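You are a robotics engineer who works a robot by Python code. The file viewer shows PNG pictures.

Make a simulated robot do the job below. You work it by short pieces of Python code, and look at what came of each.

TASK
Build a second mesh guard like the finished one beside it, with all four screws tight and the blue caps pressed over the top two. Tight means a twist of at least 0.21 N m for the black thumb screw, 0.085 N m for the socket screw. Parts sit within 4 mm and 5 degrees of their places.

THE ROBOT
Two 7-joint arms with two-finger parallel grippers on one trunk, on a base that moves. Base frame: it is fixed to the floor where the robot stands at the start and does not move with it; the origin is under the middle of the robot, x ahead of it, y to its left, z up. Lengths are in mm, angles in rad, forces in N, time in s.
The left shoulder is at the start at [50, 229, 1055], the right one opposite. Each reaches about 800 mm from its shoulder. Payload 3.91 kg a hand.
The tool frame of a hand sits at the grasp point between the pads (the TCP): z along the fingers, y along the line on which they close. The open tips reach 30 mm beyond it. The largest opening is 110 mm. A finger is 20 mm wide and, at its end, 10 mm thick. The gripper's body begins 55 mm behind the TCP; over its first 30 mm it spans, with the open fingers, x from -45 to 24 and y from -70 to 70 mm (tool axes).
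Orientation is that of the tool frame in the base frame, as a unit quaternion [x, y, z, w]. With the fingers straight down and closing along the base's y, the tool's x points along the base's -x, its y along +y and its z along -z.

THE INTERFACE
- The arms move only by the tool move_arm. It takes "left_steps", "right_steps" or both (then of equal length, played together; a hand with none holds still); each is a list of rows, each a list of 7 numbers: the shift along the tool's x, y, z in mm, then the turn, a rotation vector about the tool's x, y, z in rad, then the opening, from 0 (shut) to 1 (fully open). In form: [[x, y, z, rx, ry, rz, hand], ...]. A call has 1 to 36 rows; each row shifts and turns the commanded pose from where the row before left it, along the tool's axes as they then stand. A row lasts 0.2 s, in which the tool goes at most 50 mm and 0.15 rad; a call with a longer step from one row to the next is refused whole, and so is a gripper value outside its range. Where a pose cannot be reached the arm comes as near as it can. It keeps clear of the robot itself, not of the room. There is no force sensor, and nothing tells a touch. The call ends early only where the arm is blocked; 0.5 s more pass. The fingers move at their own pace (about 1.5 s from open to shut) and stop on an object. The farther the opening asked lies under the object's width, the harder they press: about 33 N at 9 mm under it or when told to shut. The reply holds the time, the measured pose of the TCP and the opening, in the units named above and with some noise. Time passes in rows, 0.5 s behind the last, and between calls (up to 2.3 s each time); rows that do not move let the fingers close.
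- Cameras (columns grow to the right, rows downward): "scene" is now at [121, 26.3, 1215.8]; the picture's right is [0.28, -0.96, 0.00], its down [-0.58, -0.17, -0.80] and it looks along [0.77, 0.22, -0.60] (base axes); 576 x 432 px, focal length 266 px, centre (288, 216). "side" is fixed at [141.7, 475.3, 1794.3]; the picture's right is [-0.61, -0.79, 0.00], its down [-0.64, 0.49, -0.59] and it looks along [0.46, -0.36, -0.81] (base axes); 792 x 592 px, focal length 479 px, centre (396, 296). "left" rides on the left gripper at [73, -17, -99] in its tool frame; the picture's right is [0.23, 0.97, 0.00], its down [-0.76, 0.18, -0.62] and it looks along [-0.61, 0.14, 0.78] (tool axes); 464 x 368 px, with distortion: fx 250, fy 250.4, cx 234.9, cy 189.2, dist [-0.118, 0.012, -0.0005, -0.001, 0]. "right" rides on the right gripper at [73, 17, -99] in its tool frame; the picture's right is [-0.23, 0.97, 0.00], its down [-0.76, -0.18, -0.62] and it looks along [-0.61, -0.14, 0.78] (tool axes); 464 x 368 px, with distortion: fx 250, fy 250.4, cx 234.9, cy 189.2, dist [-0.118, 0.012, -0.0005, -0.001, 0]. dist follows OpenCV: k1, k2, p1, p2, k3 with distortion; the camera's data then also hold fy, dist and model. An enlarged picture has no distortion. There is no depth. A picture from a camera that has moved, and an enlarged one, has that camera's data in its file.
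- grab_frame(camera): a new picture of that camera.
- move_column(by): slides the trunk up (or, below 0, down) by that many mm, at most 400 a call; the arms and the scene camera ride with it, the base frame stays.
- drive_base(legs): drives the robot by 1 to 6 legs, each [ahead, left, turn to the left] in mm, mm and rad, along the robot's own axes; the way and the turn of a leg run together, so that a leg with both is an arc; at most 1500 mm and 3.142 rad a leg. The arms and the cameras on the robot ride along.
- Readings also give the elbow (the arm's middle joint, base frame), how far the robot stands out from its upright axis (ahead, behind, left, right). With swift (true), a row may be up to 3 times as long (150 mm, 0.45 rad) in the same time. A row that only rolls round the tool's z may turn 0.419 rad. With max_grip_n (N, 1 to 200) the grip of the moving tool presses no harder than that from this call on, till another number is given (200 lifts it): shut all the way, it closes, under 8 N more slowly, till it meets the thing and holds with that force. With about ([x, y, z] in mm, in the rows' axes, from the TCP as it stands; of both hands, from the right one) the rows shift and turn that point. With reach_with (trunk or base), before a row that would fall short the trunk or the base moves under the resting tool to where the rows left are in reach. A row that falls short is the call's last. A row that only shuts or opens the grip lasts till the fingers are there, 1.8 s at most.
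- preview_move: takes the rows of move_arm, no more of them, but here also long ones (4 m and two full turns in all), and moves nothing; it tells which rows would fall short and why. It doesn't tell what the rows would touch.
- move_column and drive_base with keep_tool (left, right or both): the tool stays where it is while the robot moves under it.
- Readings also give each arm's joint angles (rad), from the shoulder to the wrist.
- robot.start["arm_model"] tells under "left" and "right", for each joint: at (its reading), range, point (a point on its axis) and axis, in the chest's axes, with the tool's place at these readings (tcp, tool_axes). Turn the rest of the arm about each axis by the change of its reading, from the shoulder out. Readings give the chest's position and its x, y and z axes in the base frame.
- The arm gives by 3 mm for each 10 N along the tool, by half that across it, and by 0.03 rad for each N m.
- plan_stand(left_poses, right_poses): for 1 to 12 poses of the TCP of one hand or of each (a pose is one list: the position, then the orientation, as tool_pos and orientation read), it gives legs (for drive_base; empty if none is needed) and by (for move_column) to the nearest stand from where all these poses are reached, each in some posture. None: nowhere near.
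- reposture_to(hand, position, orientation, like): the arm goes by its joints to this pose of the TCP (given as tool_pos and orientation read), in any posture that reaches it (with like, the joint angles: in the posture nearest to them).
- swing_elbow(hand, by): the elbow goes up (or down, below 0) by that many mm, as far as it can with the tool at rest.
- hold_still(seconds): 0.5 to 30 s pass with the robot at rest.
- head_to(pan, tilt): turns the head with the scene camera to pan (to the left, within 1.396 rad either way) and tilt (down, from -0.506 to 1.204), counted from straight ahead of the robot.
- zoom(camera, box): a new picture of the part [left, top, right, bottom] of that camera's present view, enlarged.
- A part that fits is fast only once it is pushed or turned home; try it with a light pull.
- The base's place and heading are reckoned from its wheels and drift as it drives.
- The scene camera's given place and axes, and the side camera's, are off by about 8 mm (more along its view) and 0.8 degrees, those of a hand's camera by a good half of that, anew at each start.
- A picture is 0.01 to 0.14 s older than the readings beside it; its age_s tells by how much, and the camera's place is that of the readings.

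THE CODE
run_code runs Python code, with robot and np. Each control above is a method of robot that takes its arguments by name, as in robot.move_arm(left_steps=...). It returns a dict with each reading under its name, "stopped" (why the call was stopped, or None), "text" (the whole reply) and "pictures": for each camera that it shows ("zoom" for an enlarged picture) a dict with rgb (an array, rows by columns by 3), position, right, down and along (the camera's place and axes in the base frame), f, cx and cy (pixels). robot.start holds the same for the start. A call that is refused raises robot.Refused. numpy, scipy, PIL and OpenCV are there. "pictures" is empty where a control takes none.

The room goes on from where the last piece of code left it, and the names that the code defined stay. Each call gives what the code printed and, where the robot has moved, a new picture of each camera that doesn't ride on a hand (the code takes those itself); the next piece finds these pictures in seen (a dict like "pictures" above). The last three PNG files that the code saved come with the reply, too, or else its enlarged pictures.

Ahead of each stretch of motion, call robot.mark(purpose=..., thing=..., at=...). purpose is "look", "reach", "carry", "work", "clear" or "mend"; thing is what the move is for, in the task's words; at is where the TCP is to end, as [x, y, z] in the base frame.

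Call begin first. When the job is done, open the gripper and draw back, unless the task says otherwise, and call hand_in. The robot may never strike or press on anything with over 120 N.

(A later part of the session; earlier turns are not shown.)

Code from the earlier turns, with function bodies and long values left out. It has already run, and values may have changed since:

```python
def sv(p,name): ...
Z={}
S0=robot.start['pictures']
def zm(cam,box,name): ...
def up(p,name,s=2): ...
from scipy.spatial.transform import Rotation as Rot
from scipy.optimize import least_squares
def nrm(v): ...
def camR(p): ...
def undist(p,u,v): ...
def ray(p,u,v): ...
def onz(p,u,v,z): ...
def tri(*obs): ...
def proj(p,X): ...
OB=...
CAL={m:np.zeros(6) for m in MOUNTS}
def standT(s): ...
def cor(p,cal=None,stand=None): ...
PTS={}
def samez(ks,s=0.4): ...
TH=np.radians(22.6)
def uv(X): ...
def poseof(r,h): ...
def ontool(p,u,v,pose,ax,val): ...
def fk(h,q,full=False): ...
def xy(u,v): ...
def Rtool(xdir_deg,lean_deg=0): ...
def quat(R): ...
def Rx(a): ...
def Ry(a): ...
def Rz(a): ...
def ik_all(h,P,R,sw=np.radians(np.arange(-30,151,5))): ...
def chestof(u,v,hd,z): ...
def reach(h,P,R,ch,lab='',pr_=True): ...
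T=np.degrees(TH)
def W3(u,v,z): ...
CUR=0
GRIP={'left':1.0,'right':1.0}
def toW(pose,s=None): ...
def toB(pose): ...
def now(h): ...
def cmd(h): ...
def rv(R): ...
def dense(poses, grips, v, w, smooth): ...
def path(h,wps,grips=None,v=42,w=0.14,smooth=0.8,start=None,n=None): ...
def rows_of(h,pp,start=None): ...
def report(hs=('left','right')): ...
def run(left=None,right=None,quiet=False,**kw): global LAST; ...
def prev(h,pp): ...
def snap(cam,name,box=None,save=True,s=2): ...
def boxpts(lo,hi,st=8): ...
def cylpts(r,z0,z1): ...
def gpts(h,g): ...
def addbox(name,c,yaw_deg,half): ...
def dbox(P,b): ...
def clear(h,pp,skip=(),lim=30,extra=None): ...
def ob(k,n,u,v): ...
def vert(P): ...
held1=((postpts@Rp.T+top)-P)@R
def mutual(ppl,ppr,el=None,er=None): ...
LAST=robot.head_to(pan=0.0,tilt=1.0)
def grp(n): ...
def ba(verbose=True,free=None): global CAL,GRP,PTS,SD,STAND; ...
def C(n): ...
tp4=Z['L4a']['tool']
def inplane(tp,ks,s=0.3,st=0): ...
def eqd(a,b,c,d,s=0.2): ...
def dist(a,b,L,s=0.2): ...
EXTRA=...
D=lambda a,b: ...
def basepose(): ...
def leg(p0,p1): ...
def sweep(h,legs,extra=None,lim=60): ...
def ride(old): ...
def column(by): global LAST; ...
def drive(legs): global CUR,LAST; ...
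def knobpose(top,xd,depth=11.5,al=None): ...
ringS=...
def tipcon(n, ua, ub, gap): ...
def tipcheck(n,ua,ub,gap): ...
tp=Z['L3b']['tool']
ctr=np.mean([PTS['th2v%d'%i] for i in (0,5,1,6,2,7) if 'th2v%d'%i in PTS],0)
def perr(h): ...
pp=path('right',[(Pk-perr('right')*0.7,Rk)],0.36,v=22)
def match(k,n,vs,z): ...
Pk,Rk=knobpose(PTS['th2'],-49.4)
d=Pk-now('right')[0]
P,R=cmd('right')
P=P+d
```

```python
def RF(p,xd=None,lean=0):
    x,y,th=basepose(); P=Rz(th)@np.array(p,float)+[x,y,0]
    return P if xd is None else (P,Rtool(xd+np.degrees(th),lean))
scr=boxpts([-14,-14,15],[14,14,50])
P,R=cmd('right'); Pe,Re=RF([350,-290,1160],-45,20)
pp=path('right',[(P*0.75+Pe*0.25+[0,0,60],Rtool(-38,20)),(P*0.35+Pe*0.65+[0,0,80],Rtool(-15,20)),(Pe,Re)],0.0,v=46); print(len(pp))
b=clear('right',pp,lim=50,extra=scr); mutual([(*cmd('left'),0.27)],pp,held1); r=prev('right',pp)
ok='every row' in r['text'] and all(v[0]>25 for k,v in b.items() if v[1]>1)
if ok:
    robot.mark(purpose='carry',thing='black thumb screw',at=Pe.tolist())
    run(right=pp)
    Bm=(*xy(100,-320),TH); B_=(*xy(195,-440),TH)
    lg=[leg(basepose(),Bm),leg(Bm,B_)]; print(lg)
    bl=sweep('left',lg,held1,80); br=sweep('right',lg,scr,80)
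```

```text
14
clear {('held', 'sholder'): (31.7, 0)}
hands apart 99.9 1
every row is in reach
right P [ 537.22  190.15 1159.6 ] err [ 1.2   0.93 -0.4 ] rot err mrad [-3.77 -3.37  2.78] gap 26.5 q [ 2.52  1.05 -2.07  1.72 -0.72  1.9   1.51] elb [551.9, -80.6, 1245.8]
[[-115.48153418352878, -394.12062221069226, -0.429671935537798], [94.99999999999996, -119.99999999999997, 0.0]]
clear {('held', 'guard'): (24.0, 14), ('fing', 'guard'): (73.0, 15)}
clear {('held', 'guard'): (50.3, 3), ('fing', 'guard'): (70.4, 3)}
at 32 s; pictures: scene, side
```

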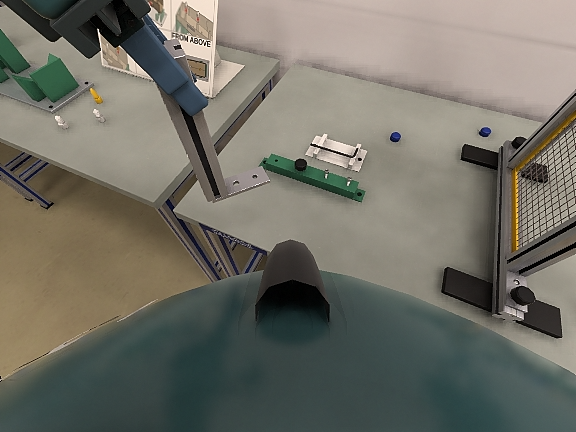

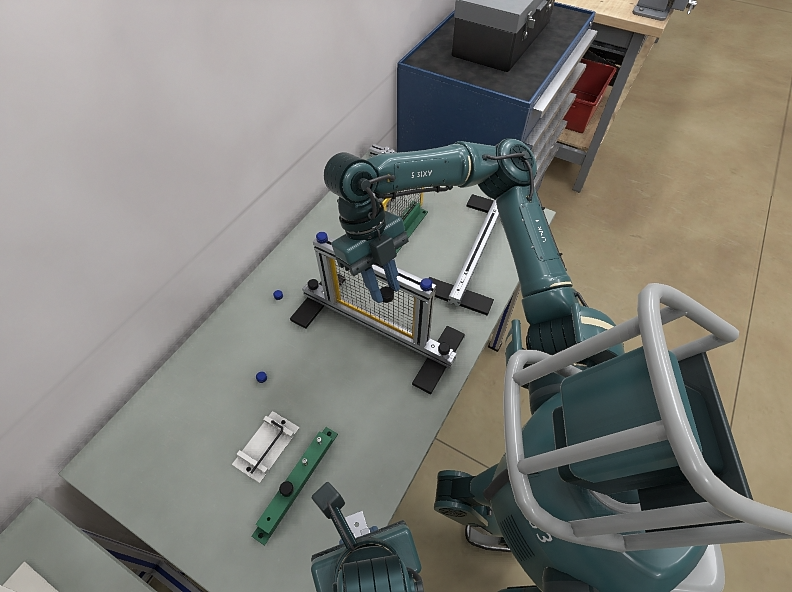

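```python
Bm=(*xy(50,-310),TH); lg=[leg(basepose(),Bm),leg(Bm,B_)]; print(lg)
bl=sweep('left',lg,held1,80); br=sweep('right',lg,scr,80)
if all(v[0]>45 for v in list(bl.values())+list(br.values())):
    robot.mark(purpose='carry',thing='near post of the guard',at=[float(PTS['pinR1'][0]),float(PTS['pinR1'][1]),995.0])
    drive(lg); report()
```

```text
[[-162.56155557231932, -373.5331476089513, -0.429671935537798], [144.99999999999997, -129.99999999999997, 0.0]]
clear {('held', 'guard'): (62.0, 14)}
clear {('held', 'guard'): (50.3, 3), ('fing', 'guard'): (70.4, 3)}
time_s: 37.1
left_tool_pos: [619.1, -103.4, 1126.2]
left_orientation: [0.916, -0.353, 0.179, 0.068]
left_finger_gap: 29.9
left_joint angles: [2.299, 0.846, -1.674, 2.162, -1.004, 1.295, 0.197]
left_elbow: [374.9, 172.4, 1260.2]
right_tool_pos: [788.7, -457.2, 1160.6]
right_orientation: [0.967, -0.189, -0.17, -0.031]
right_finger_gap: 26.5
right_joint angles: [2.52, 1.052, -2.072, 1.719, -0.723, 1.895, 1.511]
right_elbow: [683.7, -715.0, 1246.3]
trunk travel left (down, up): [-335.0, 168.0]
robot x, y, heading: [354.0, -322.1, 0.397]
stands out: [453.0, 295.0, 509.0, 559.0]
chest position: [350.1, -323.2, 1115.0]
chest axes: [[0.9215, 0.3883, 0.0005], [-0.3883, 0.9215, -0.0004], [-0.0006, 0.0002, 1.0]]
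head pan, tilt: [0.0, 1.0]
left P [ 614.76 -109.31 1126.2 ] err [ 0.75 -1.27  1.3 ] rot err mrad [ 2.42 -2.53  1.53] gap 29.9 q [ 2.3   0.85 -1.67  2.16 -1.    1.29  0.2 ] elb [374.9, 172.4, 1260.2]
right P [ 782.28 -464.11 1160.6 ] err [ 1.48  0.34 -0.4 ] rot err mrad [-4.84 -1.48  2.79] gap 26.5 q [ 2.52  1.05 -2.07  1.72 -0.72  1.9   1.51] elb [683.7, -715.0, 1246.3]
at 37 s; pictures: scene, side
```

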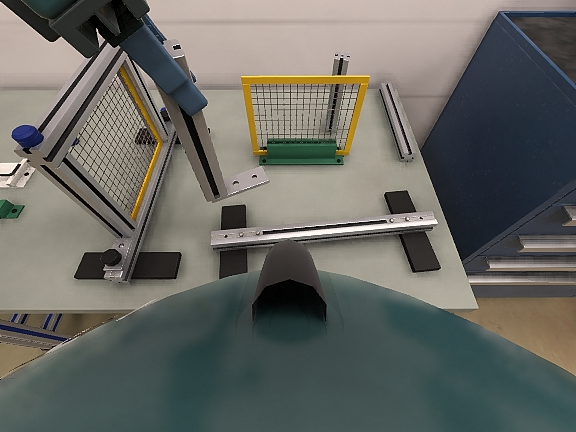

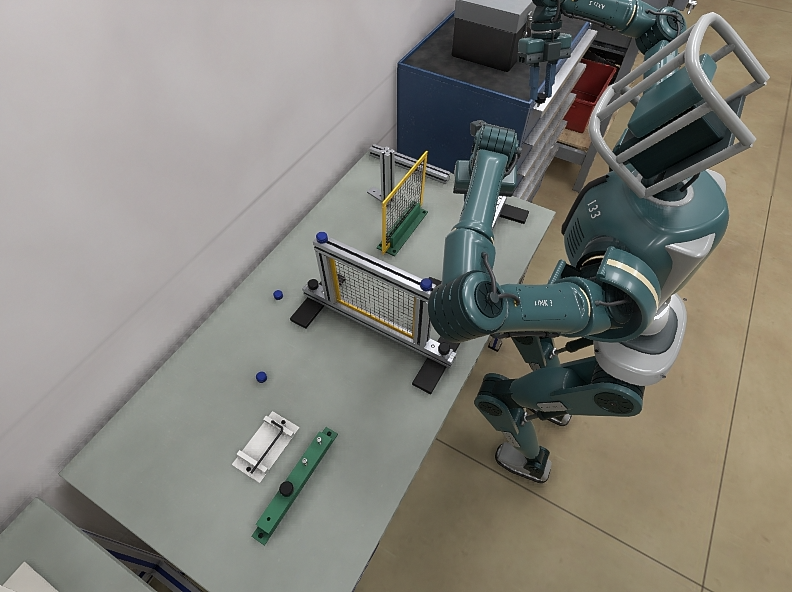

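```python
snap('scene','C10a',[200,200,296,272]); snap('scene','C10b',[360,185,456,257]); snap('scene','C10c',[65,220,161,292])
```

```text
at 37 s; pictures: C10a.png, C10b.png, C10c.png
```

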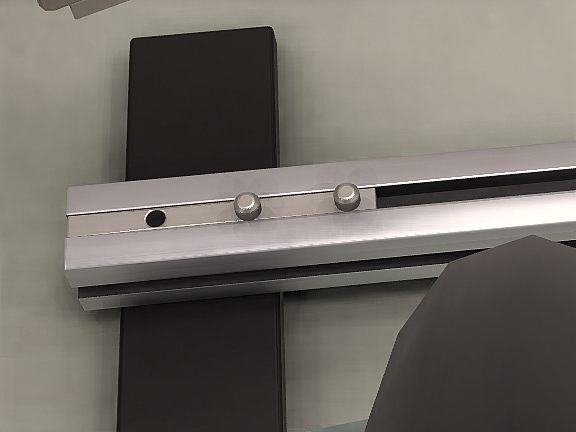

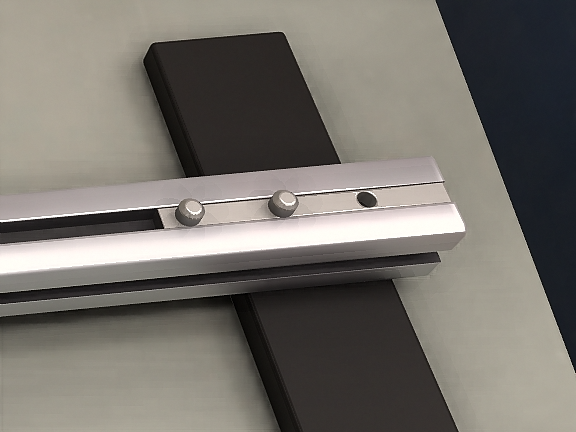

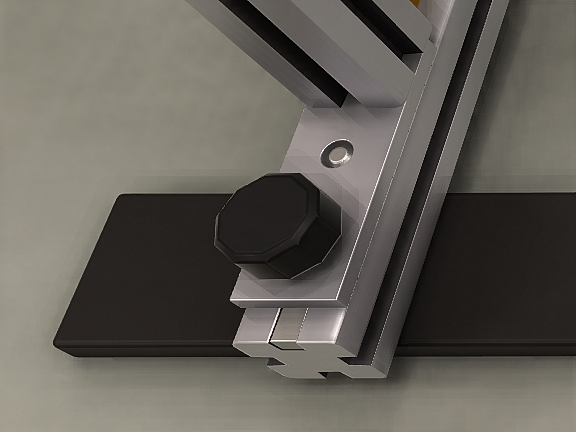

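```python
snap('scene','C10d',[350,70,450,170]); snap('scene','C10e',[230,45,385,175]); snap('left','L10')
```

```text
at 37 s; pictures: C10d.png, C10e.png, L10.png
```

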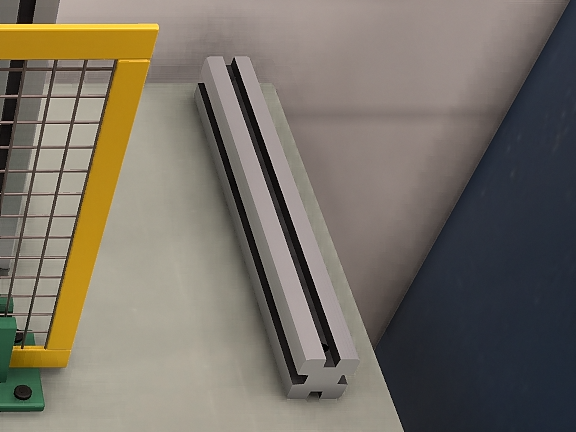

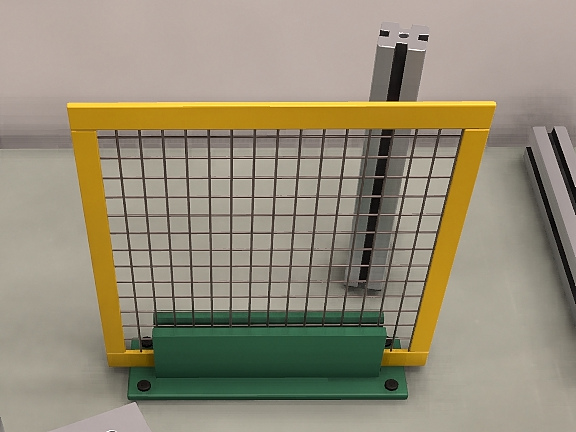

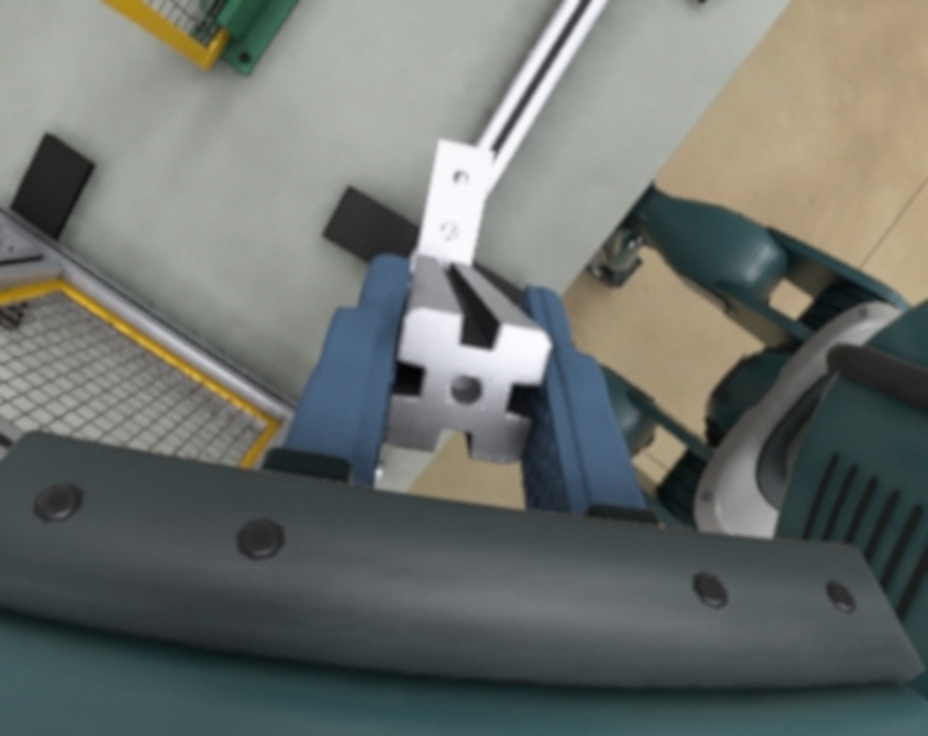

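```python
for k,u,v in [('holeL',155.5,218),('pinL2',246,201.5),('pinL1',346.5,191.5)]: ob(k,'C10a',u,v)
for k,u,v in [('holeR',366.5,199.5),('pinR2',286.5,198),('pinR1',192.5,207)]: ob(k,'C10b',u,v)
for k,u,v in [('gpin',338,154.5),('thNear',265,213),('gfc1',347,304),('gfc2',230,301)]: ob(k,'C10c',u,v)
ob('post2top','C10e',404,35); ob('boltP','C10e',143.5,384); ob('boltP2','C10e',391.5,383); ob('boltP2','d4',475,490)
OB['panTL']=[('d10',152,84),('d4',233,439),('C10e',68,106)]; ob('panTR','C10e',495,105); ob('panTR','d4',494,128)
EXTRA.append(samez(['boltP','boltP2']))
ba()
for k in ['holeL','pinL2','pinL1','pinR1','pinR2','holeR','post2top','panTL','panTR','boltP','gfc1']: print(k,PTS[k],uv(PTS[k]),SD[k])
print(D('holeL','pinL2'),D('pinL2','pinL1'),D('pinL1','pinR1'),D('pinR1','pinR2'),D('pinR2','holeR'))
d=PTS['holeR']-PTS['holeL']; AR=np.degrees(np.arctan2(d[1],d[0])); print('rail dir',AR)
H1a=tp4[1].T@(PTS['h1a']-tp4[0]); H1b=tp4[1].T@(PTS['h1b']-tp4[0]); print(H1a,H1b)
Rg=Z['L3b']['tool'][1]; print('vertical in tool at grasp',Rg.T@[0,0,1], np.degrees(np.arctan2(Rg[2,0],-Rg[2,2])))
snap('left','L10a',[185,60,285,140])
```

```text
scene [ 2.79 -9.63  0.54] [-0.25 -0.14  0.09] sd [0.62 0.77 0.93] [0.07 0.06 0.08]
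side [ 5.82 -4.56  0.91] [-0.31  0.02 -0.3 ] sd [1.63 1.45 1.77] [0.07 0.09 0.08]
left [0.51 1.01 6.32] [-0.3   0.37  0.01] sd [0.31 0.52 0.92] [0.07 0.07 0.08]
right [3.59 1.34 4.15] [-0.1   0.17 -0.18] sd [0.94 1.03 0.98] [0.14 0.15 0.13]
stand 1 [-4.97 -5.93] -0.34653475665435013
stand 2 [-8.14  3.02] -0.26201099827233
rms 0.8460390005911826
('C10c', 'gfc1', array([-4.77, -4.  ]), 5.5)
('l1', 'cap1', array([0.44, 2.16]), 2.6)
('C5d', 'cap1', array([1.27, 1.83]), 2.3)
('d6', 'cap2', array([-2.83,  1.87]), 2.1)
('S5a', 'th1', array([-0.34, -3.54]), 1.7)
holeL [610.72 -89.02 827.08] [ 529.61 -316.88] [0.79 0.54 1.15]
pinL2 [ 624.04 -113.39  831.74] [ 532.54 -344.5 ] [0.83 0.58 1.14]
pinL1 [ 638.37 -139.47  831.75] [ 535.76 -374.08] [0.9  0.63 1.15]
pinR1 [ 757.38 -356.74  831.68] [ 562.12 -620.4 ] [1.36 1.06 1.19]
pinR2 [ 771.49 -382.85  831.97] [ 565.12 -649.93] [1.43 1.11 1.19]
holeR [ 784.46 -407.37  827.25] [ 567.67 -677.55] [1.47 1.16 1.2 ]
post2top [1007.54 -164.07  969.74] [ 867.12 -538.66] [1.79 0.94 1.07]
panTL [836.65 -26.56 986.09] [ 762.19 -346.04] [1.33 0.72 1.12]
panTR [ 924.26 -235.69  986.02] [ 762.71 -572.78] [1.9  0.98 1.31]
boltP [832.8  -56.33 794.74] [ 747.21 -372.04] [1.41 0.74 1.42]
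gfc1 [488.    35.83 832.19] [ 464.3  -154.45] [0.51 0.37 1.07]
27.77 29.76 247.73 29.68 27.74
rail dir -61.37604409115654
[ -6.4   -0.22 171.59] [-32.19  -0.15 161.21]
vertical in tool at grasp [ 0.38 -0.   -0.93] 22.200946089961825
at 37 s; pictures: L10a.png
```

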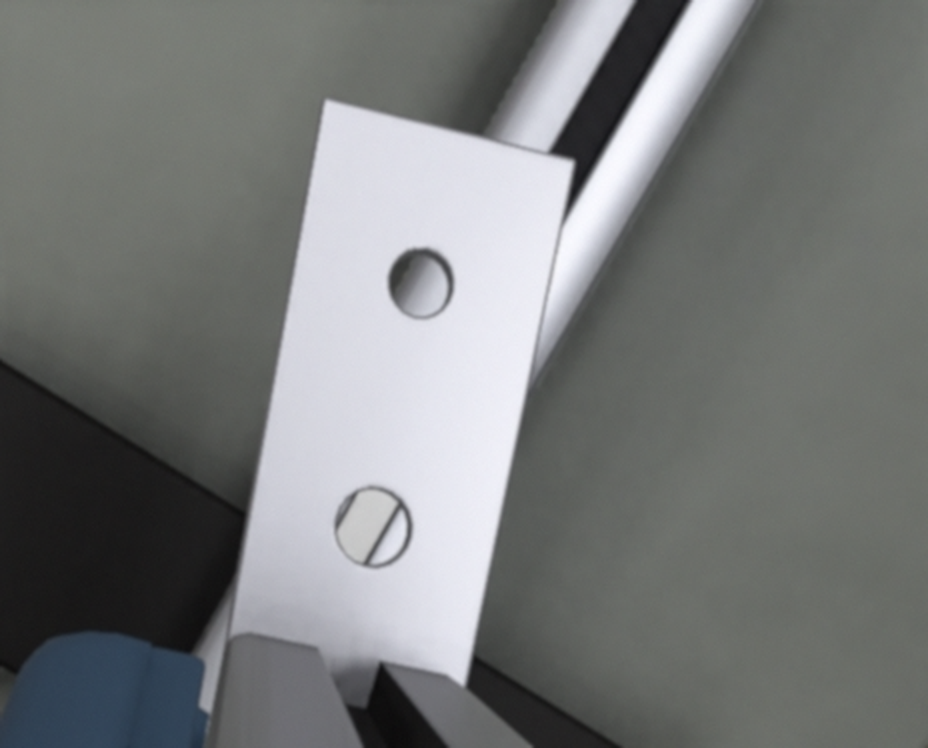

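```python
OB['gfc1']=[o for o in OB['gfc1'] if o[0]!='C10c']
EXTRA+=[dist('pinL2','pinL1',30,0.12),dist('pinR2','pinR1',30,0.12),dist('post1hole','post1hole2',28,0.12),dist('h1a','h1b',28,0.12)]
ba()
for k in ['holeL','pinL1','pinR1','pinR2','holeR','post2top','gA']: print(k,PTS[k],uv(PTS[k]),SD[k])
print(D('holeL','pinL2'),D('pinL2','pinL1'),D('pinL1','pinR1'),D('pinR1','pinR2'),D('pinR2','holeR'))
d=PTS['holeR']-PTS['holeL']; AR=np.degrees(np.arctan2(d[1],d[0]))
H1a=tp4[1].T@(PTS['h1a']-tp4[0]); H1b=tp4[1].T@(PTS['h1b']-tp4[0]); print(H1a,H1b)
Rt=Rtool(AR,-22.1); Pt=PTS['holeR']+[0,0,6]-Rt@H1a; print(Pt,uv(Pt))
P,R=cmd('left'); pre=Pt+[0,0,16]
ppl=path('left',[(P*0.25+pre*0.75+[0,0,15],Rtool(AR+4,-22.1)),(pre+[0,0,22],Rt),(pre,Rt)],0.0,v=[40,30,15]); print(len(ppl))
addbox('postR',[*PTS['pinR1'][:2],PTS['holeR'][2]+93],AR,[15,15,93])
Pk,Rk=knobpose(PTS['holeR']+[0,0,6+19+75]+70*np.array([np.cos(np.radians(AR+30)),np.sin(np.radians(AR+30)),0]),AR+50)
P,R=cmd('right'); ppr=path('right',[(P*0.3+Pk*0.7+[10,-15,110],Rtool(AR+45,20)),(Pk,Rk)],0.0,n=len(ppl)-2,v=42)
clear('left',ppl,skip=('postR',),lim=40,extra=held1); clear('right',ppr,lim=60,extra=scr); m=mutual(ppl,ppr,held1,scr); r1=prev('left',ppl); r2=prev('right',ppr)
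print(max(np.linalg.norm(r[:3]) for r in rows_of('right',ppr)[0]))
print('cabinet',tri((C('L10'),0,0),(C('L10'),0,1))[0]*0, [uv(onz(cor(S0['side']),u,v,z)) for u,v,z in[(398,63,900),(530,100,900),(398,63,1000),(530,100,1000)]])
seen['scene']['mount']='scene';seen['scene']['stand']=CUR
X,e=tri((cor(seen['scene']),500,11),(cor(S0['side']),398,63)); print(X,uv(X),e)
```

```text
scene [ 2.98 -9.48  0.18] [-0.26 -0.15  0.08] sd [0.61 0.76 0.89] [0.07 0.06 0.08]
side [ 6.19 -4.18 -0.17] [-0.28 -0.01 -0.33] sd [1.63 1.44 1.65] [0.07 0.09 0.08]
left [0.42 1.02 6.41] [-0.27  0.4  -0.01] sd [0.31 0.51 0.92] [0.07 0.07 0.08]
right [3.41 1.   4.22] [-0.15  0.15 -0.19] sd [0.93 1.01 0.98] [0.14 0.15 0.13]
stand 1 [-5.12 -5.6 ] -0.32968984916034527
stand 2 [-7.57  2.26] -0.19953955514899288
rms 0.7471851941023151
('l1', 'cap1', array([0.41, 2.28]), 2.7)
('C5d', 'cap1', array([1.26, 1.82]), 2.3)
('d6', 'cap2', array([-2.81,  1.93]), 2.1)
('S5a', 'th1', array([-0.35, -3.74]), 1.8)
('S4a', 'gfc1', array([1.16, 2.55]), 1.7)
holeL [611.29 -89.39 826.37] [ 530.   -317.44] [0.77 0.53 1.13]
pinL1 [ 639.2  -140.04  830.95] [ 536.3  -374.93] [0.81 0.57 1.1 ]
pinR1 [ 758.46 -357.58  831.  ] [ 562.8  -621.59] [1.29 1.   1.16]
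pinR2 [ 772.83 -383.88  831.19] [ 565.97 -651.4 ] [1.3  1.02 1.15]
holeR [ 785.87 -408.46  826.44] [ 568.56 -679.1 ] [1.34 1.05 1.15]
post2top [1008.71 -164.31  969.51] [ 868.11 -539.33] [1.69 0.93 1.06]
gA [527.33 360.64 786.7 ] [625.42 130.3 ] [0.56 0.61 1.2 ]
27.87 29.97 248.09 29.97 27.83
[ -6.39  -0.23 172.07] [-32.32  -0.13 161.57]
[ 757.44 -356.98  994.27] [ 562.09 -620.65]
14
clear {('held', 'baserail'): (14.6, 13)}
clear {}
hands apart 46.1 10
every row is in reach
every row is in reach
33.34112204627318
cabinet [ 0. -0.  0.] [array([ 1130.77, -1054.25]), array([  646.64, -1075.87]), array([1039.23, -894.52]), array([ 609.08, -913.72])]
[1343.02 -457.32  973.16] [1064.14 -938.32] [0.49 0.49]
at 37 s; pictures: scene, side
```

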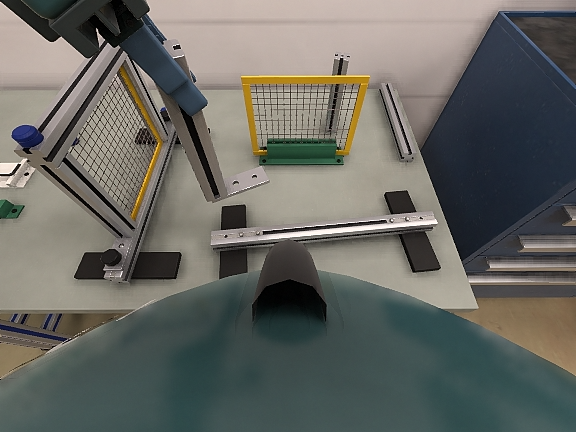

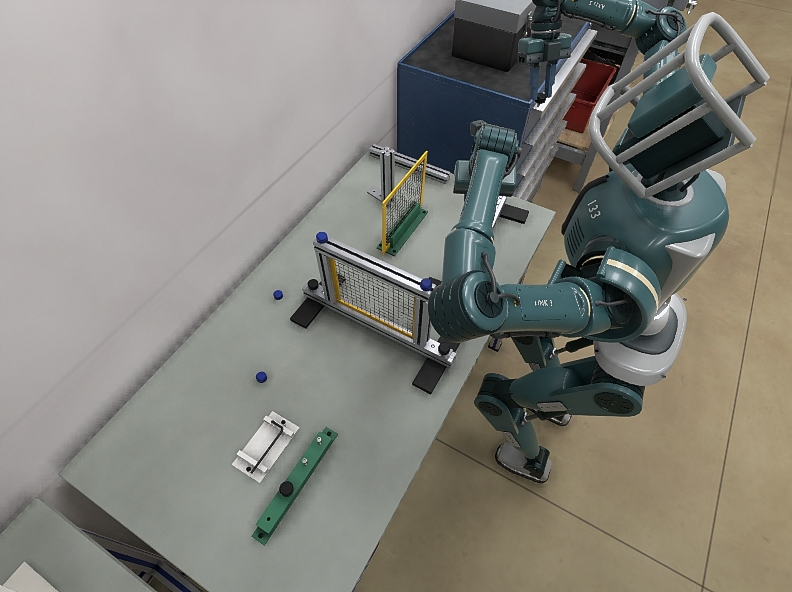

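```python
addbox('cabinet',W3(830,-1230,487),T,[240,300,487])
Pk,Rk=knobpose(PTS['holeR']+[0,0,6+19+65]+85*np.array([np.cos(np.radians(AR+25)),np.sin(np.radians(AR+25)),0]),AR+50)
P,R=cmd('right'); ppr=path('right',[(P*0.2+Pk*0.8+[10,-15,120],Rtool(AR+45,20)),(Pk,Rk)],0.0,n=len(ppl)-2,v=42)
b=clear('right',ppr,lim=60,extra=scr); m=mutual(ppl,ppr,held1,scr)
if m>45 and not b:
    robot.mark(purpose='carry',thing='near post of the guard',at=pre.tolist())
    run(left=ppl,right=ppr)
    snap('left','L11a',[175,35,295,135]); snap('scene','C11a',[360,180,456,252]); snap('right','R11')
```

```text
clear {}
hands apart 50.9 10
left P [ 760.08 -357.83 1012.3 ] err [ 2.63 -0.85  2.03] rot err mrad [ 3.14 -4.12  0.81] gap 29.9 q [ 1.98 -0.12 -1.75  1.48 -1.18  1.01  0.07] elb [588.7, -35.9, 1231.0]
right P [ 864.62 -461.19  931.8 ] err [ 2.33 -0.81 -1.33] rot err mrad [-2.4  -5.65 -0.87] gap 26.5 q [ 1.98  1.03 -2.15  1.61 -1.07  1.51  1.04] elb [737.7, -689.2, 1175.8]
at 40 s; pictures: scene, side, L11a.png, C11a.png, R11.png
```

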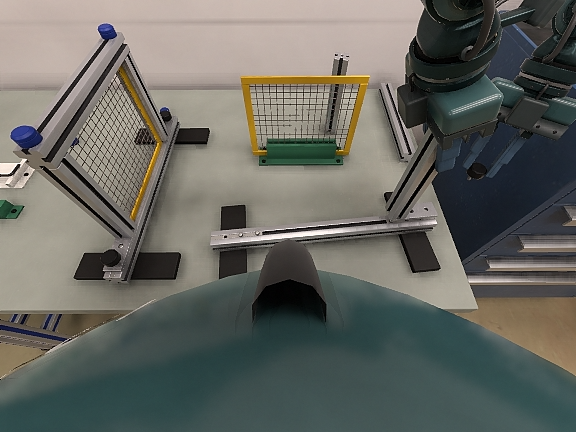

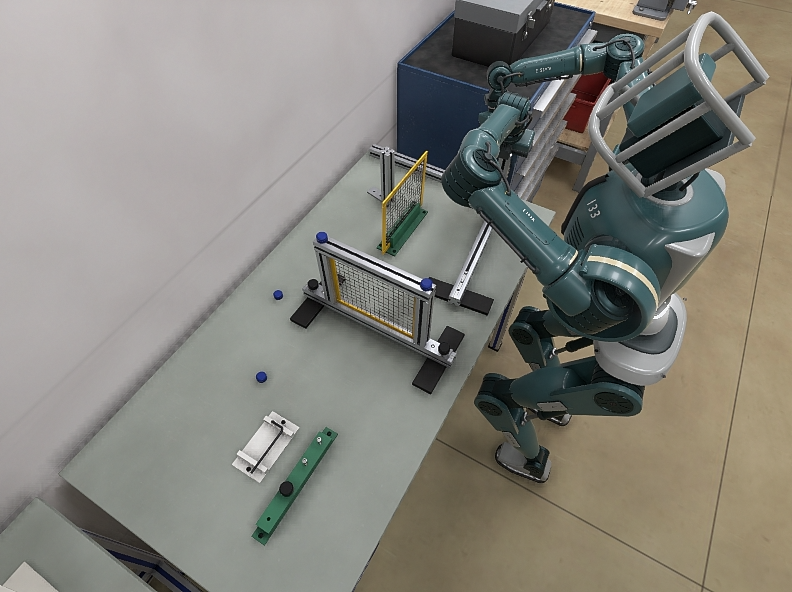

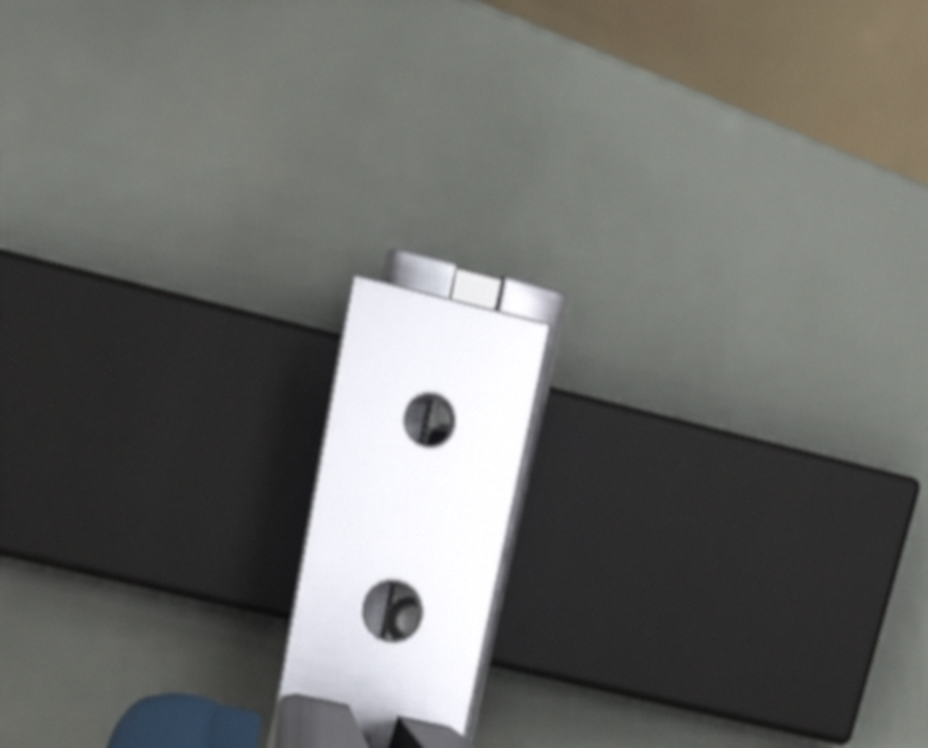

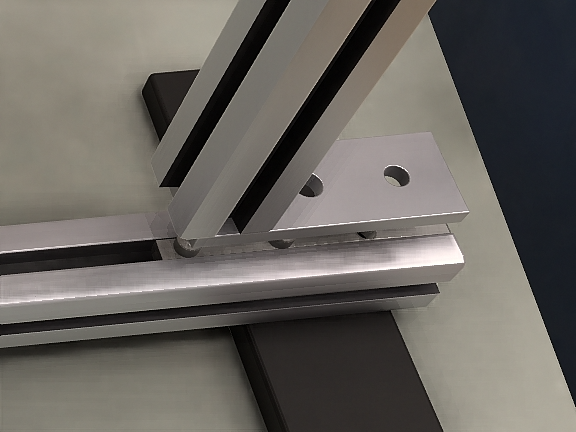

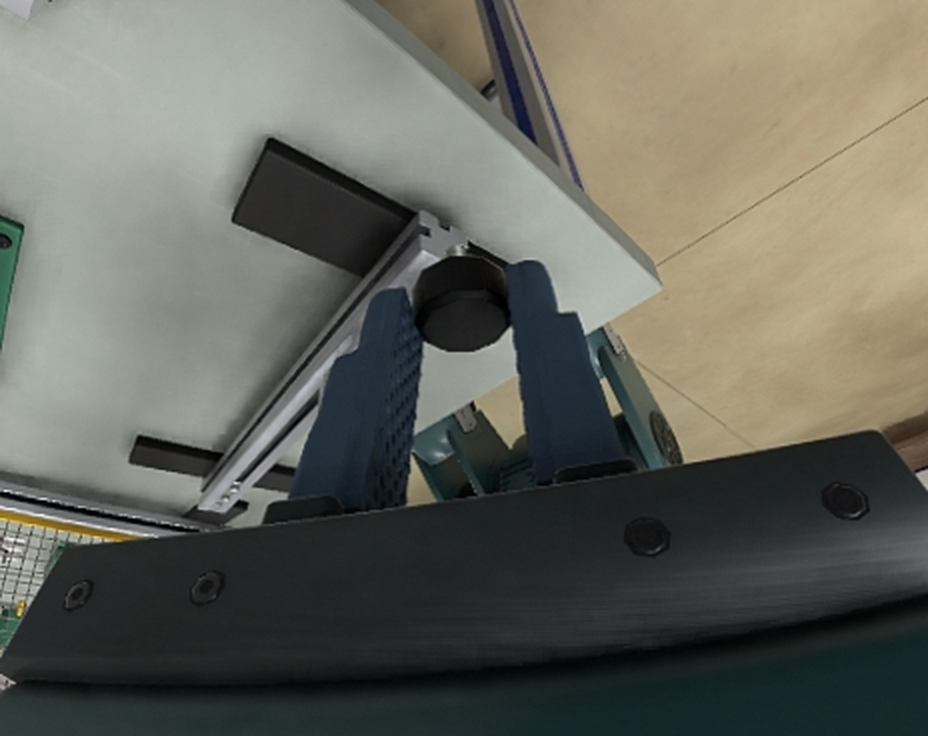

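```python
snap('left','L11b',[195,65,272,127]); snap('right','R11a',[170,80,290,180])
ob('pinR2','L11a',405,615)
ob('nutRa','L11a',457,266); ob('nutRa','C10b',443,181); ob('nutRb','L11a',502,277); ob('nutRb','C10b',452,202)
ob('h2a','L11a',429,419.5); ob('h2a','C11a',397,176.5); ob('h2c','L11a',355,276); ob('h2c','C11a',431,132); ob('h2d','L11a',550,323); ob('h2d','C11a',468,212)
ob('nutRi','C10b',165,229); ob('nutRi','C11a',162,260); ob('nutRb','C11a',451,233)
EXTRA.append(samez(['nutRa','nutRb','holeR'],0.4))
ba()
P,R=now('left')
for k in ['holeR','pinR2','pinR1','h2a','h2c','h2d']: print(k,PTS[k],R.T@(PTS[k]-P))
print('pred h2a',P+R@H1a,'h2b',P+R@H1b)
print('offset hole',PTS['holeR']-PTS['h2a'], 'pin', PTS['pinR2']-onz(C('L11a'),392.5/2,610.5/2,PTS['h2a'][2]))
print(LAST['chest position'],LAST['chest axes'])
```

```text
scene [ 2.89 -9.64  0.58] [-0.25 -0.18  0.06] sd [0.56 0.74 0.83] [0.07 0.06 0.07]
side [ 6.18 -4.16  0.58] [-0.29 -0.02 -0.35] sd [1.61 1.43 1.49] [0.07 0.08 0.08]
left [0.45 0.98 6.41] [-0.27  0.41 -0.03] sd [0.31 0.51 0.91] [0.07 0.06 0.08]
right [3.4  1.36 4.4 ] [-0.12  0.2  -0.2 ] sd [0.9  1.   0.96] [0.13 0.14 0.13]
stand 1 [-5.  -6.1] -0.3325080543120399
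stand 2 [-7.6   2.04] -0.20549040228688473
rms 0.7364853795464743
('l1', 'cap1', array([0.44, 2.23]), 2.7)
('C5d', 'cap1', array([1.28, 1.8 ]), 2.3)
('d6', 'cap2', array([-2.82,  1.96]), 2.1)
('S5a', 'th1', array([-0.35, -3.72]), 1.8)
('S4a', 'gfc1', array([1.19, 2.59]), 1.7)
holeR [ 785.71 -407.7   826.78] [-17.88   2.29 192.91]
pinR2 [ 772.78 -383.12  831.4 ] [-41.88   1.79 178.21]
pinR1 [ 758.32 -356.87  831.25] [-69.71   1.85 167.09]
h2a [ 789.15 -406.09  851.13] [ -8.52  -1.62 170.46]
h2c [ 809.65 -413.45  851.47] [  6.7  -16.07 176.33]
h2d [ 784.54 -427.61  850.63] [  6.76  12.76 177.11]
pred h2a [ 789.16 -409.02  850.42] h2b [ 775.64 -384.54  850.42]
offset hole [ -3.44  -1.6  -24.35] pin [ -2.92  -1.25 -19.73]
[350.6, -325.1, 1115.8] [[0.9216, 0.3882, -0.0001], [-0.3882, 0.9216, 0.0001], [0.0001, 0.0, 1.0]]
at 40 s; pictures: L11b.png, R11a.png
```

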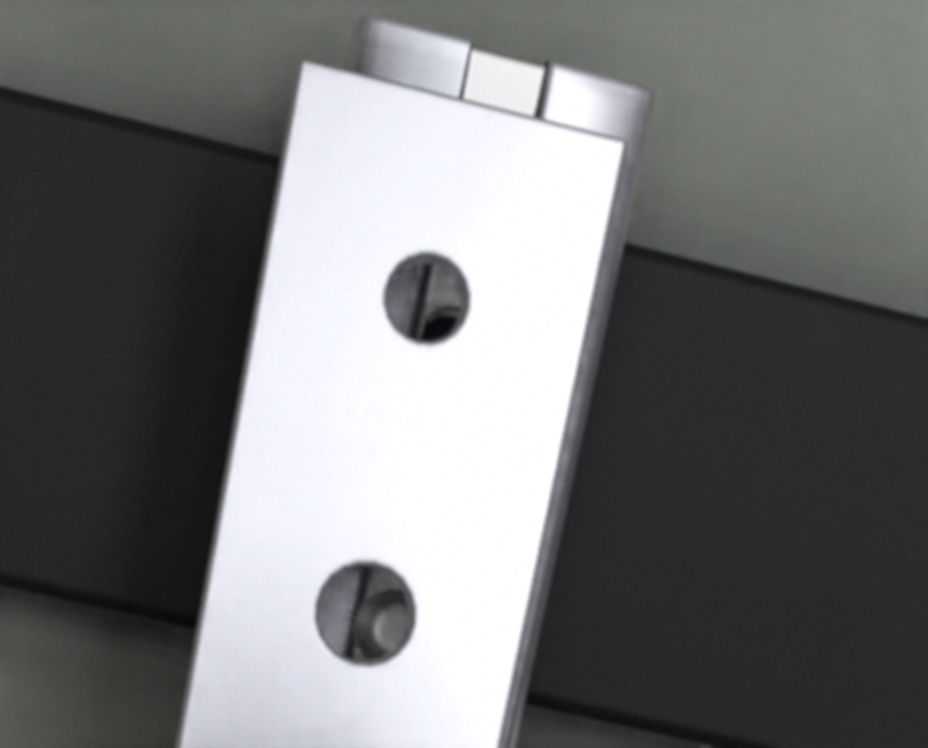

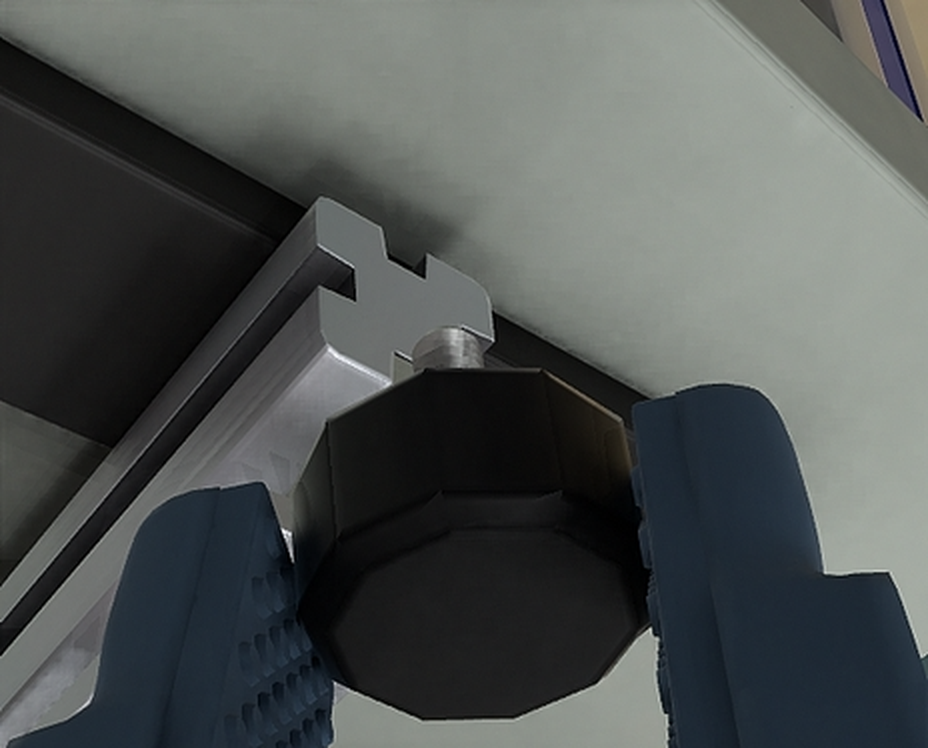

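```python
def shift(h,d,g=None,v=10,**kw):
    P,R=cmd(h); return run(**{h:path(h,[(P+np.array(d,float),R)],GRIP[h] if g is None else g,v=v,smooth=0.5)},**kw)
robot.mark(purpose='carry',thing='near post of the guard',at=(now('left')[0]+[-3.2,-1.4,-18.3]).tolist())
P0=now('left')[0]; shift('left',[-3.2,-1.4,-11.5]); print('moved',now('left')[0]-P0)
snap('left','L12b',[195,65,272,127]); snap('scene','C12a',[360,180,456,252])
```

```text
left P [ 756.53 -359.55 1001.  ] err [ 2.33 -0.94  2.23] rot err mrad [ 3.82 -6.81  1.34] gap 29.9 q [ 1.97 -0.12 -1.77  1.51 -1.2   0.98  0.1 ] elb [588.9, -36.9, 1227.6]
moved [ -3.51  -1.49 -11.3 ]
at 41 s; pictures: scene, side, L12b.png, C12a.png
```

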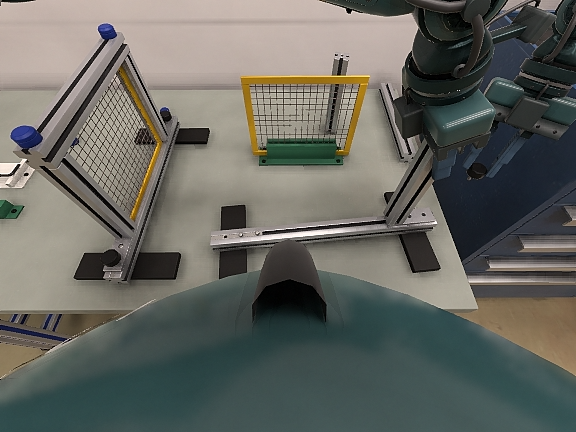

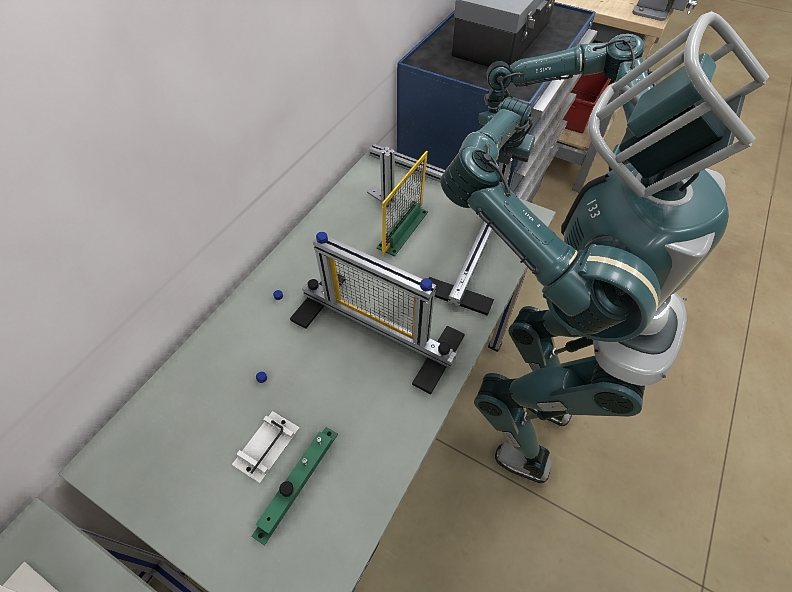

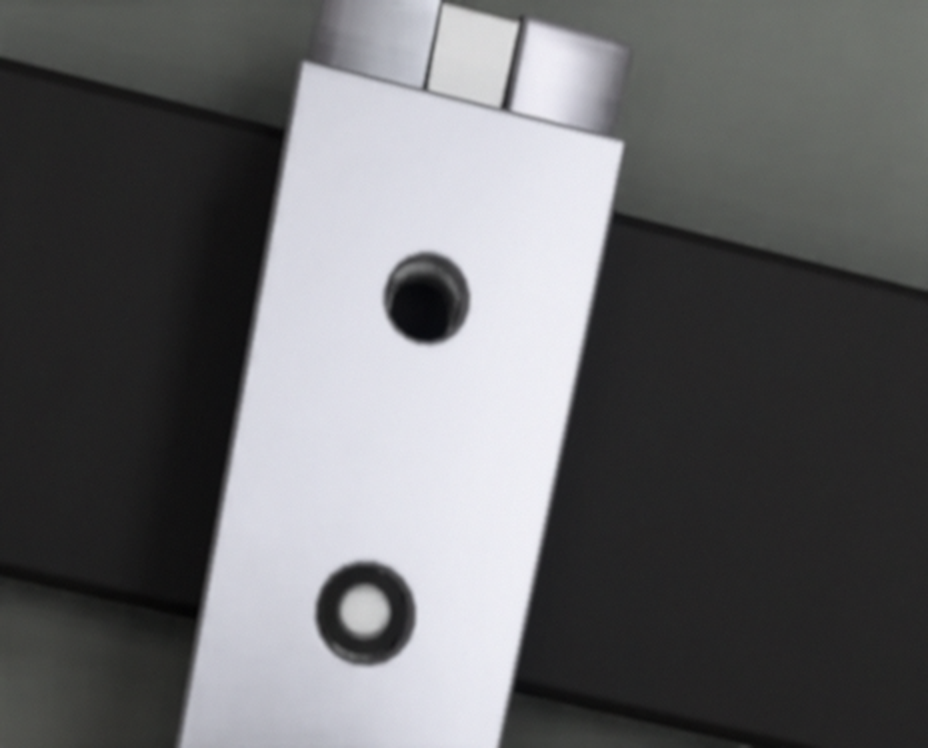

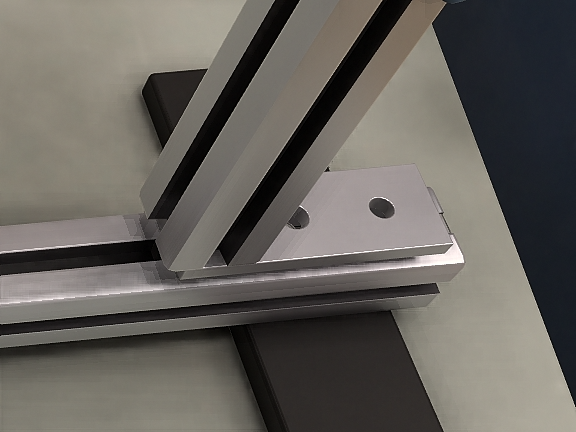

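```python
P0,R0=now('left'); yv=R0[:,1]*[1,1,0]
robot.mark(purpose='work',thing='post onto the pins',at=(P0+[0,0,-7]).tolist())
shift('left',0.4*yv+[0,0,-10.5],v=4); print('moved',now('left')[0]-P0)
snap('left','L13b',[195,65,272,127]); snap('scene','C13a',[360,180,456,252])
```

```text
left P [ 756.63 -358.75  993.5 ] err [2.78 0.05 5.23] rot err mrad [ 0.45 -4.8   0.68] gap 29.9 q [ 1.95 -0.12 -1.78  1.51 -1.21  0.97  0.1 ] elb [593.5, -37.2, 1223.8]
moved [ 0.1  0.8 -7.5]
at 43 s; pictures: scene, side, L13b.png, C13a.png
```

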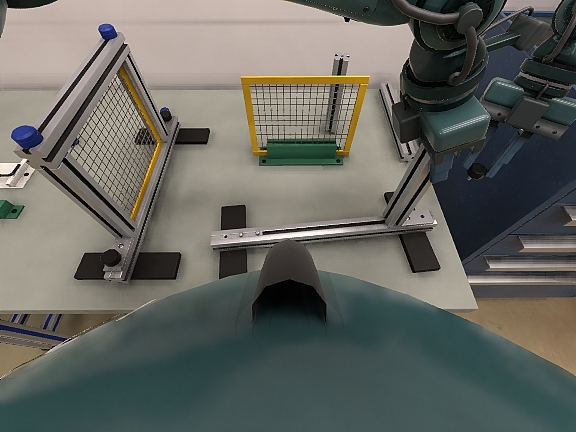

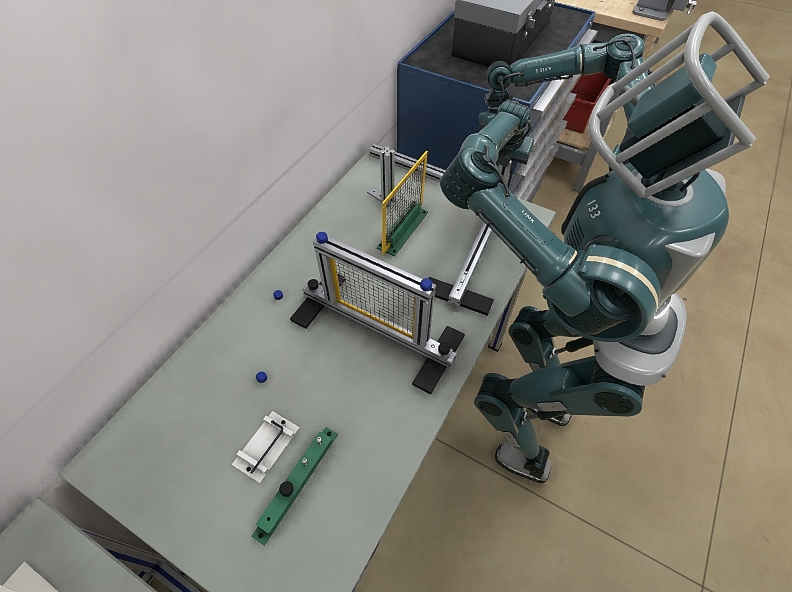

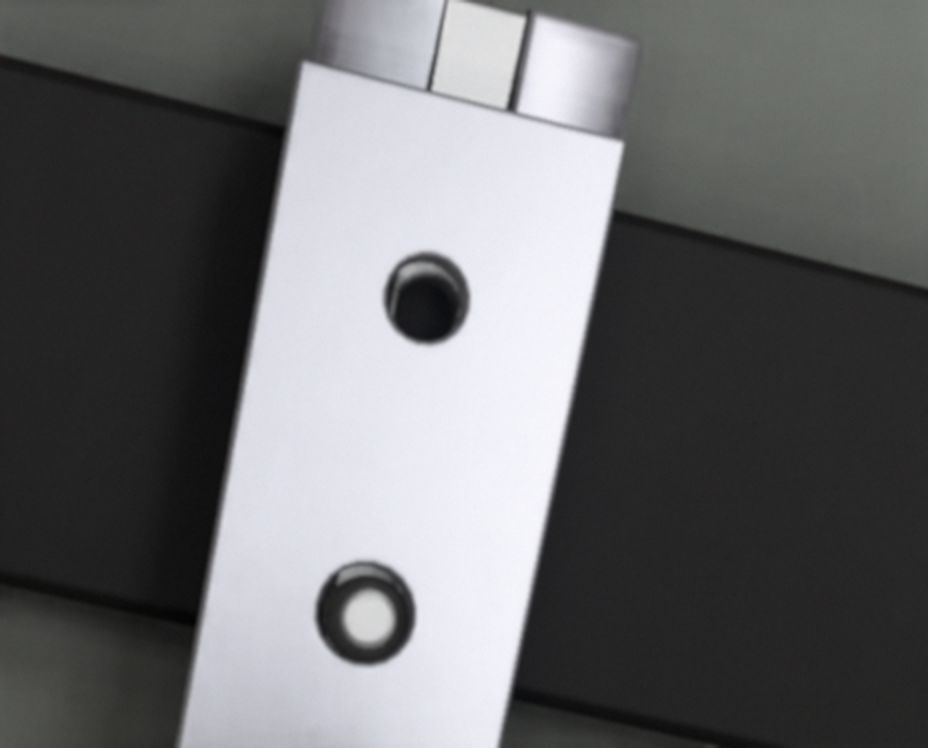

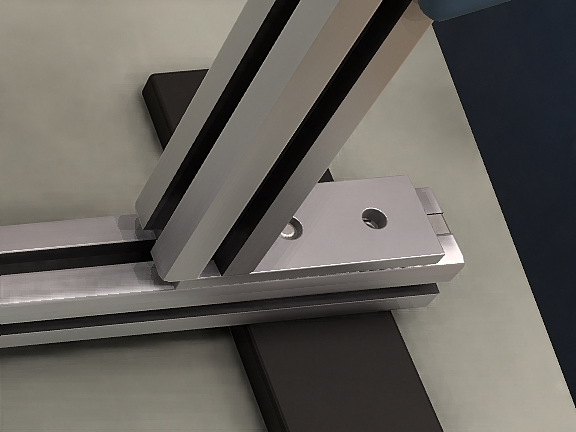

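```python
def toolcam(n):
    # corrected camera in the tool frame
    p=Z[n]; q=cor(p,{p['mount']:CAL[p['mount']]},{p['stand']:np.zeros(3)}); P,R=p['tool']
    h=p['mount']; s=1 if h=='right' else -1
    ref=S0[h]; P0,R0=poseof(robot.start,h)
    q2=dict(q); Rc=NOM[h][1]@Rot.from_rotvec(CAL[h][3:]).as_matrix()
    q2.update(position=NOM[h][0]+NOM[h][1]@CAL[h][:3],right=Rc[:,0],down=Rc[:,1],along=Rc[:,2]); return q2
NOM={}
for h in('left','right'):
    L=[(p['tool'][1].T@(np.array(p['position'])-p['tool'][0]),p['tool'][1].T@camR(p)) for p in Z.values() if p['mount']==h and 'tool' in p]
    NOM[h]=(np.mean([l[0] for l in L],0),Rot.from_matrix([l[1] for l in L]).mean().as_matrix()); print(h,NOM[h][0],np.std([l[0] for l in L],0),NOM[h][1].T.round(3))
def fitknob(cam,obs,P0,R0,rfix=14.0):
    # obs: (ring, index, u, v) ; ring 0 top ring, 1 bottom ring; knob frame z up, vertex 0 along +x
    def pts(x):
        R=R0@Rot.from_rotvec(x[3:6]).as_matrix(); out=[]
        for ring,i,u,v in obs:
            a=np.radians(36*i); r,z={0:(rfix,0),1:(rfix,-x[6]),2:(x[7],x[8])}[ring]; out.append(x[:3]+R@np.array([r*np.cos(a),r*np.sin(a),z]))
        return np.array(out),R
    def res(x): return np.concatenate([(proj(cam,pts(x)[0])-np.array([o[2:] for o in obs])/2).ravel(),[(x[6]-12.2)/0.3,(x[7]-12.4)/0.5,(x[8]-1.5)/0.5]])
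    s=least_squares(res,np.r_[P0,0,0,0,12.2,12.4,1.5]); return s.x[:3],pts(s.x)[1],s.x[6:],np.abs(s.fun).max()
l=np.radians(20); Rkn=np.array([[np.cos(l),0,-np.sin(l)],[0,-1,0],[-np.sin(l),0,-np.cos(l)]]).T; print(np.linalg.det(Rkn))
obs=[(0,0,443,492),(0,-1,560,492),(0,1,338,535),(0,2,296,608),(1,0,425,369),(1,-1,542,371),(1,-2,622,414),(1,1,328,420),(1,2,293,492),(2,4,423,719),(2,5,517,716),(2,6,599,681),(2,3,344,690)]
cam=toolcam('R11a'); Kp,KR,dims,e=fitknob(cam,obs,np.array([-2,0,19.]),Rkn); print(Kp,KR.round(3),dims,e,np.degrees(rv(Rkn.T@KR)))
for L in (26,28,30,32): print(L,2*proj(cam,[Kp-KR[:,2]*L+KR[:,0]*r for r in(0,2.2,3)]).round(1).ravel())
```

```text
Traceback (most recent call last):
  File "code49", line 11, in <module>
    L=[(p['tool'][1].T@(np.array(p['position'])-p['tool'][0]),p['tool'][1].T@camR(p)) for p in Z.values() if p['mount']==h and 'tool' in p]
                                                                                                             ~^^^^^^^^^
KeyError: 'mount'
at 43 s; pictures: none, as the robot has not moved
```

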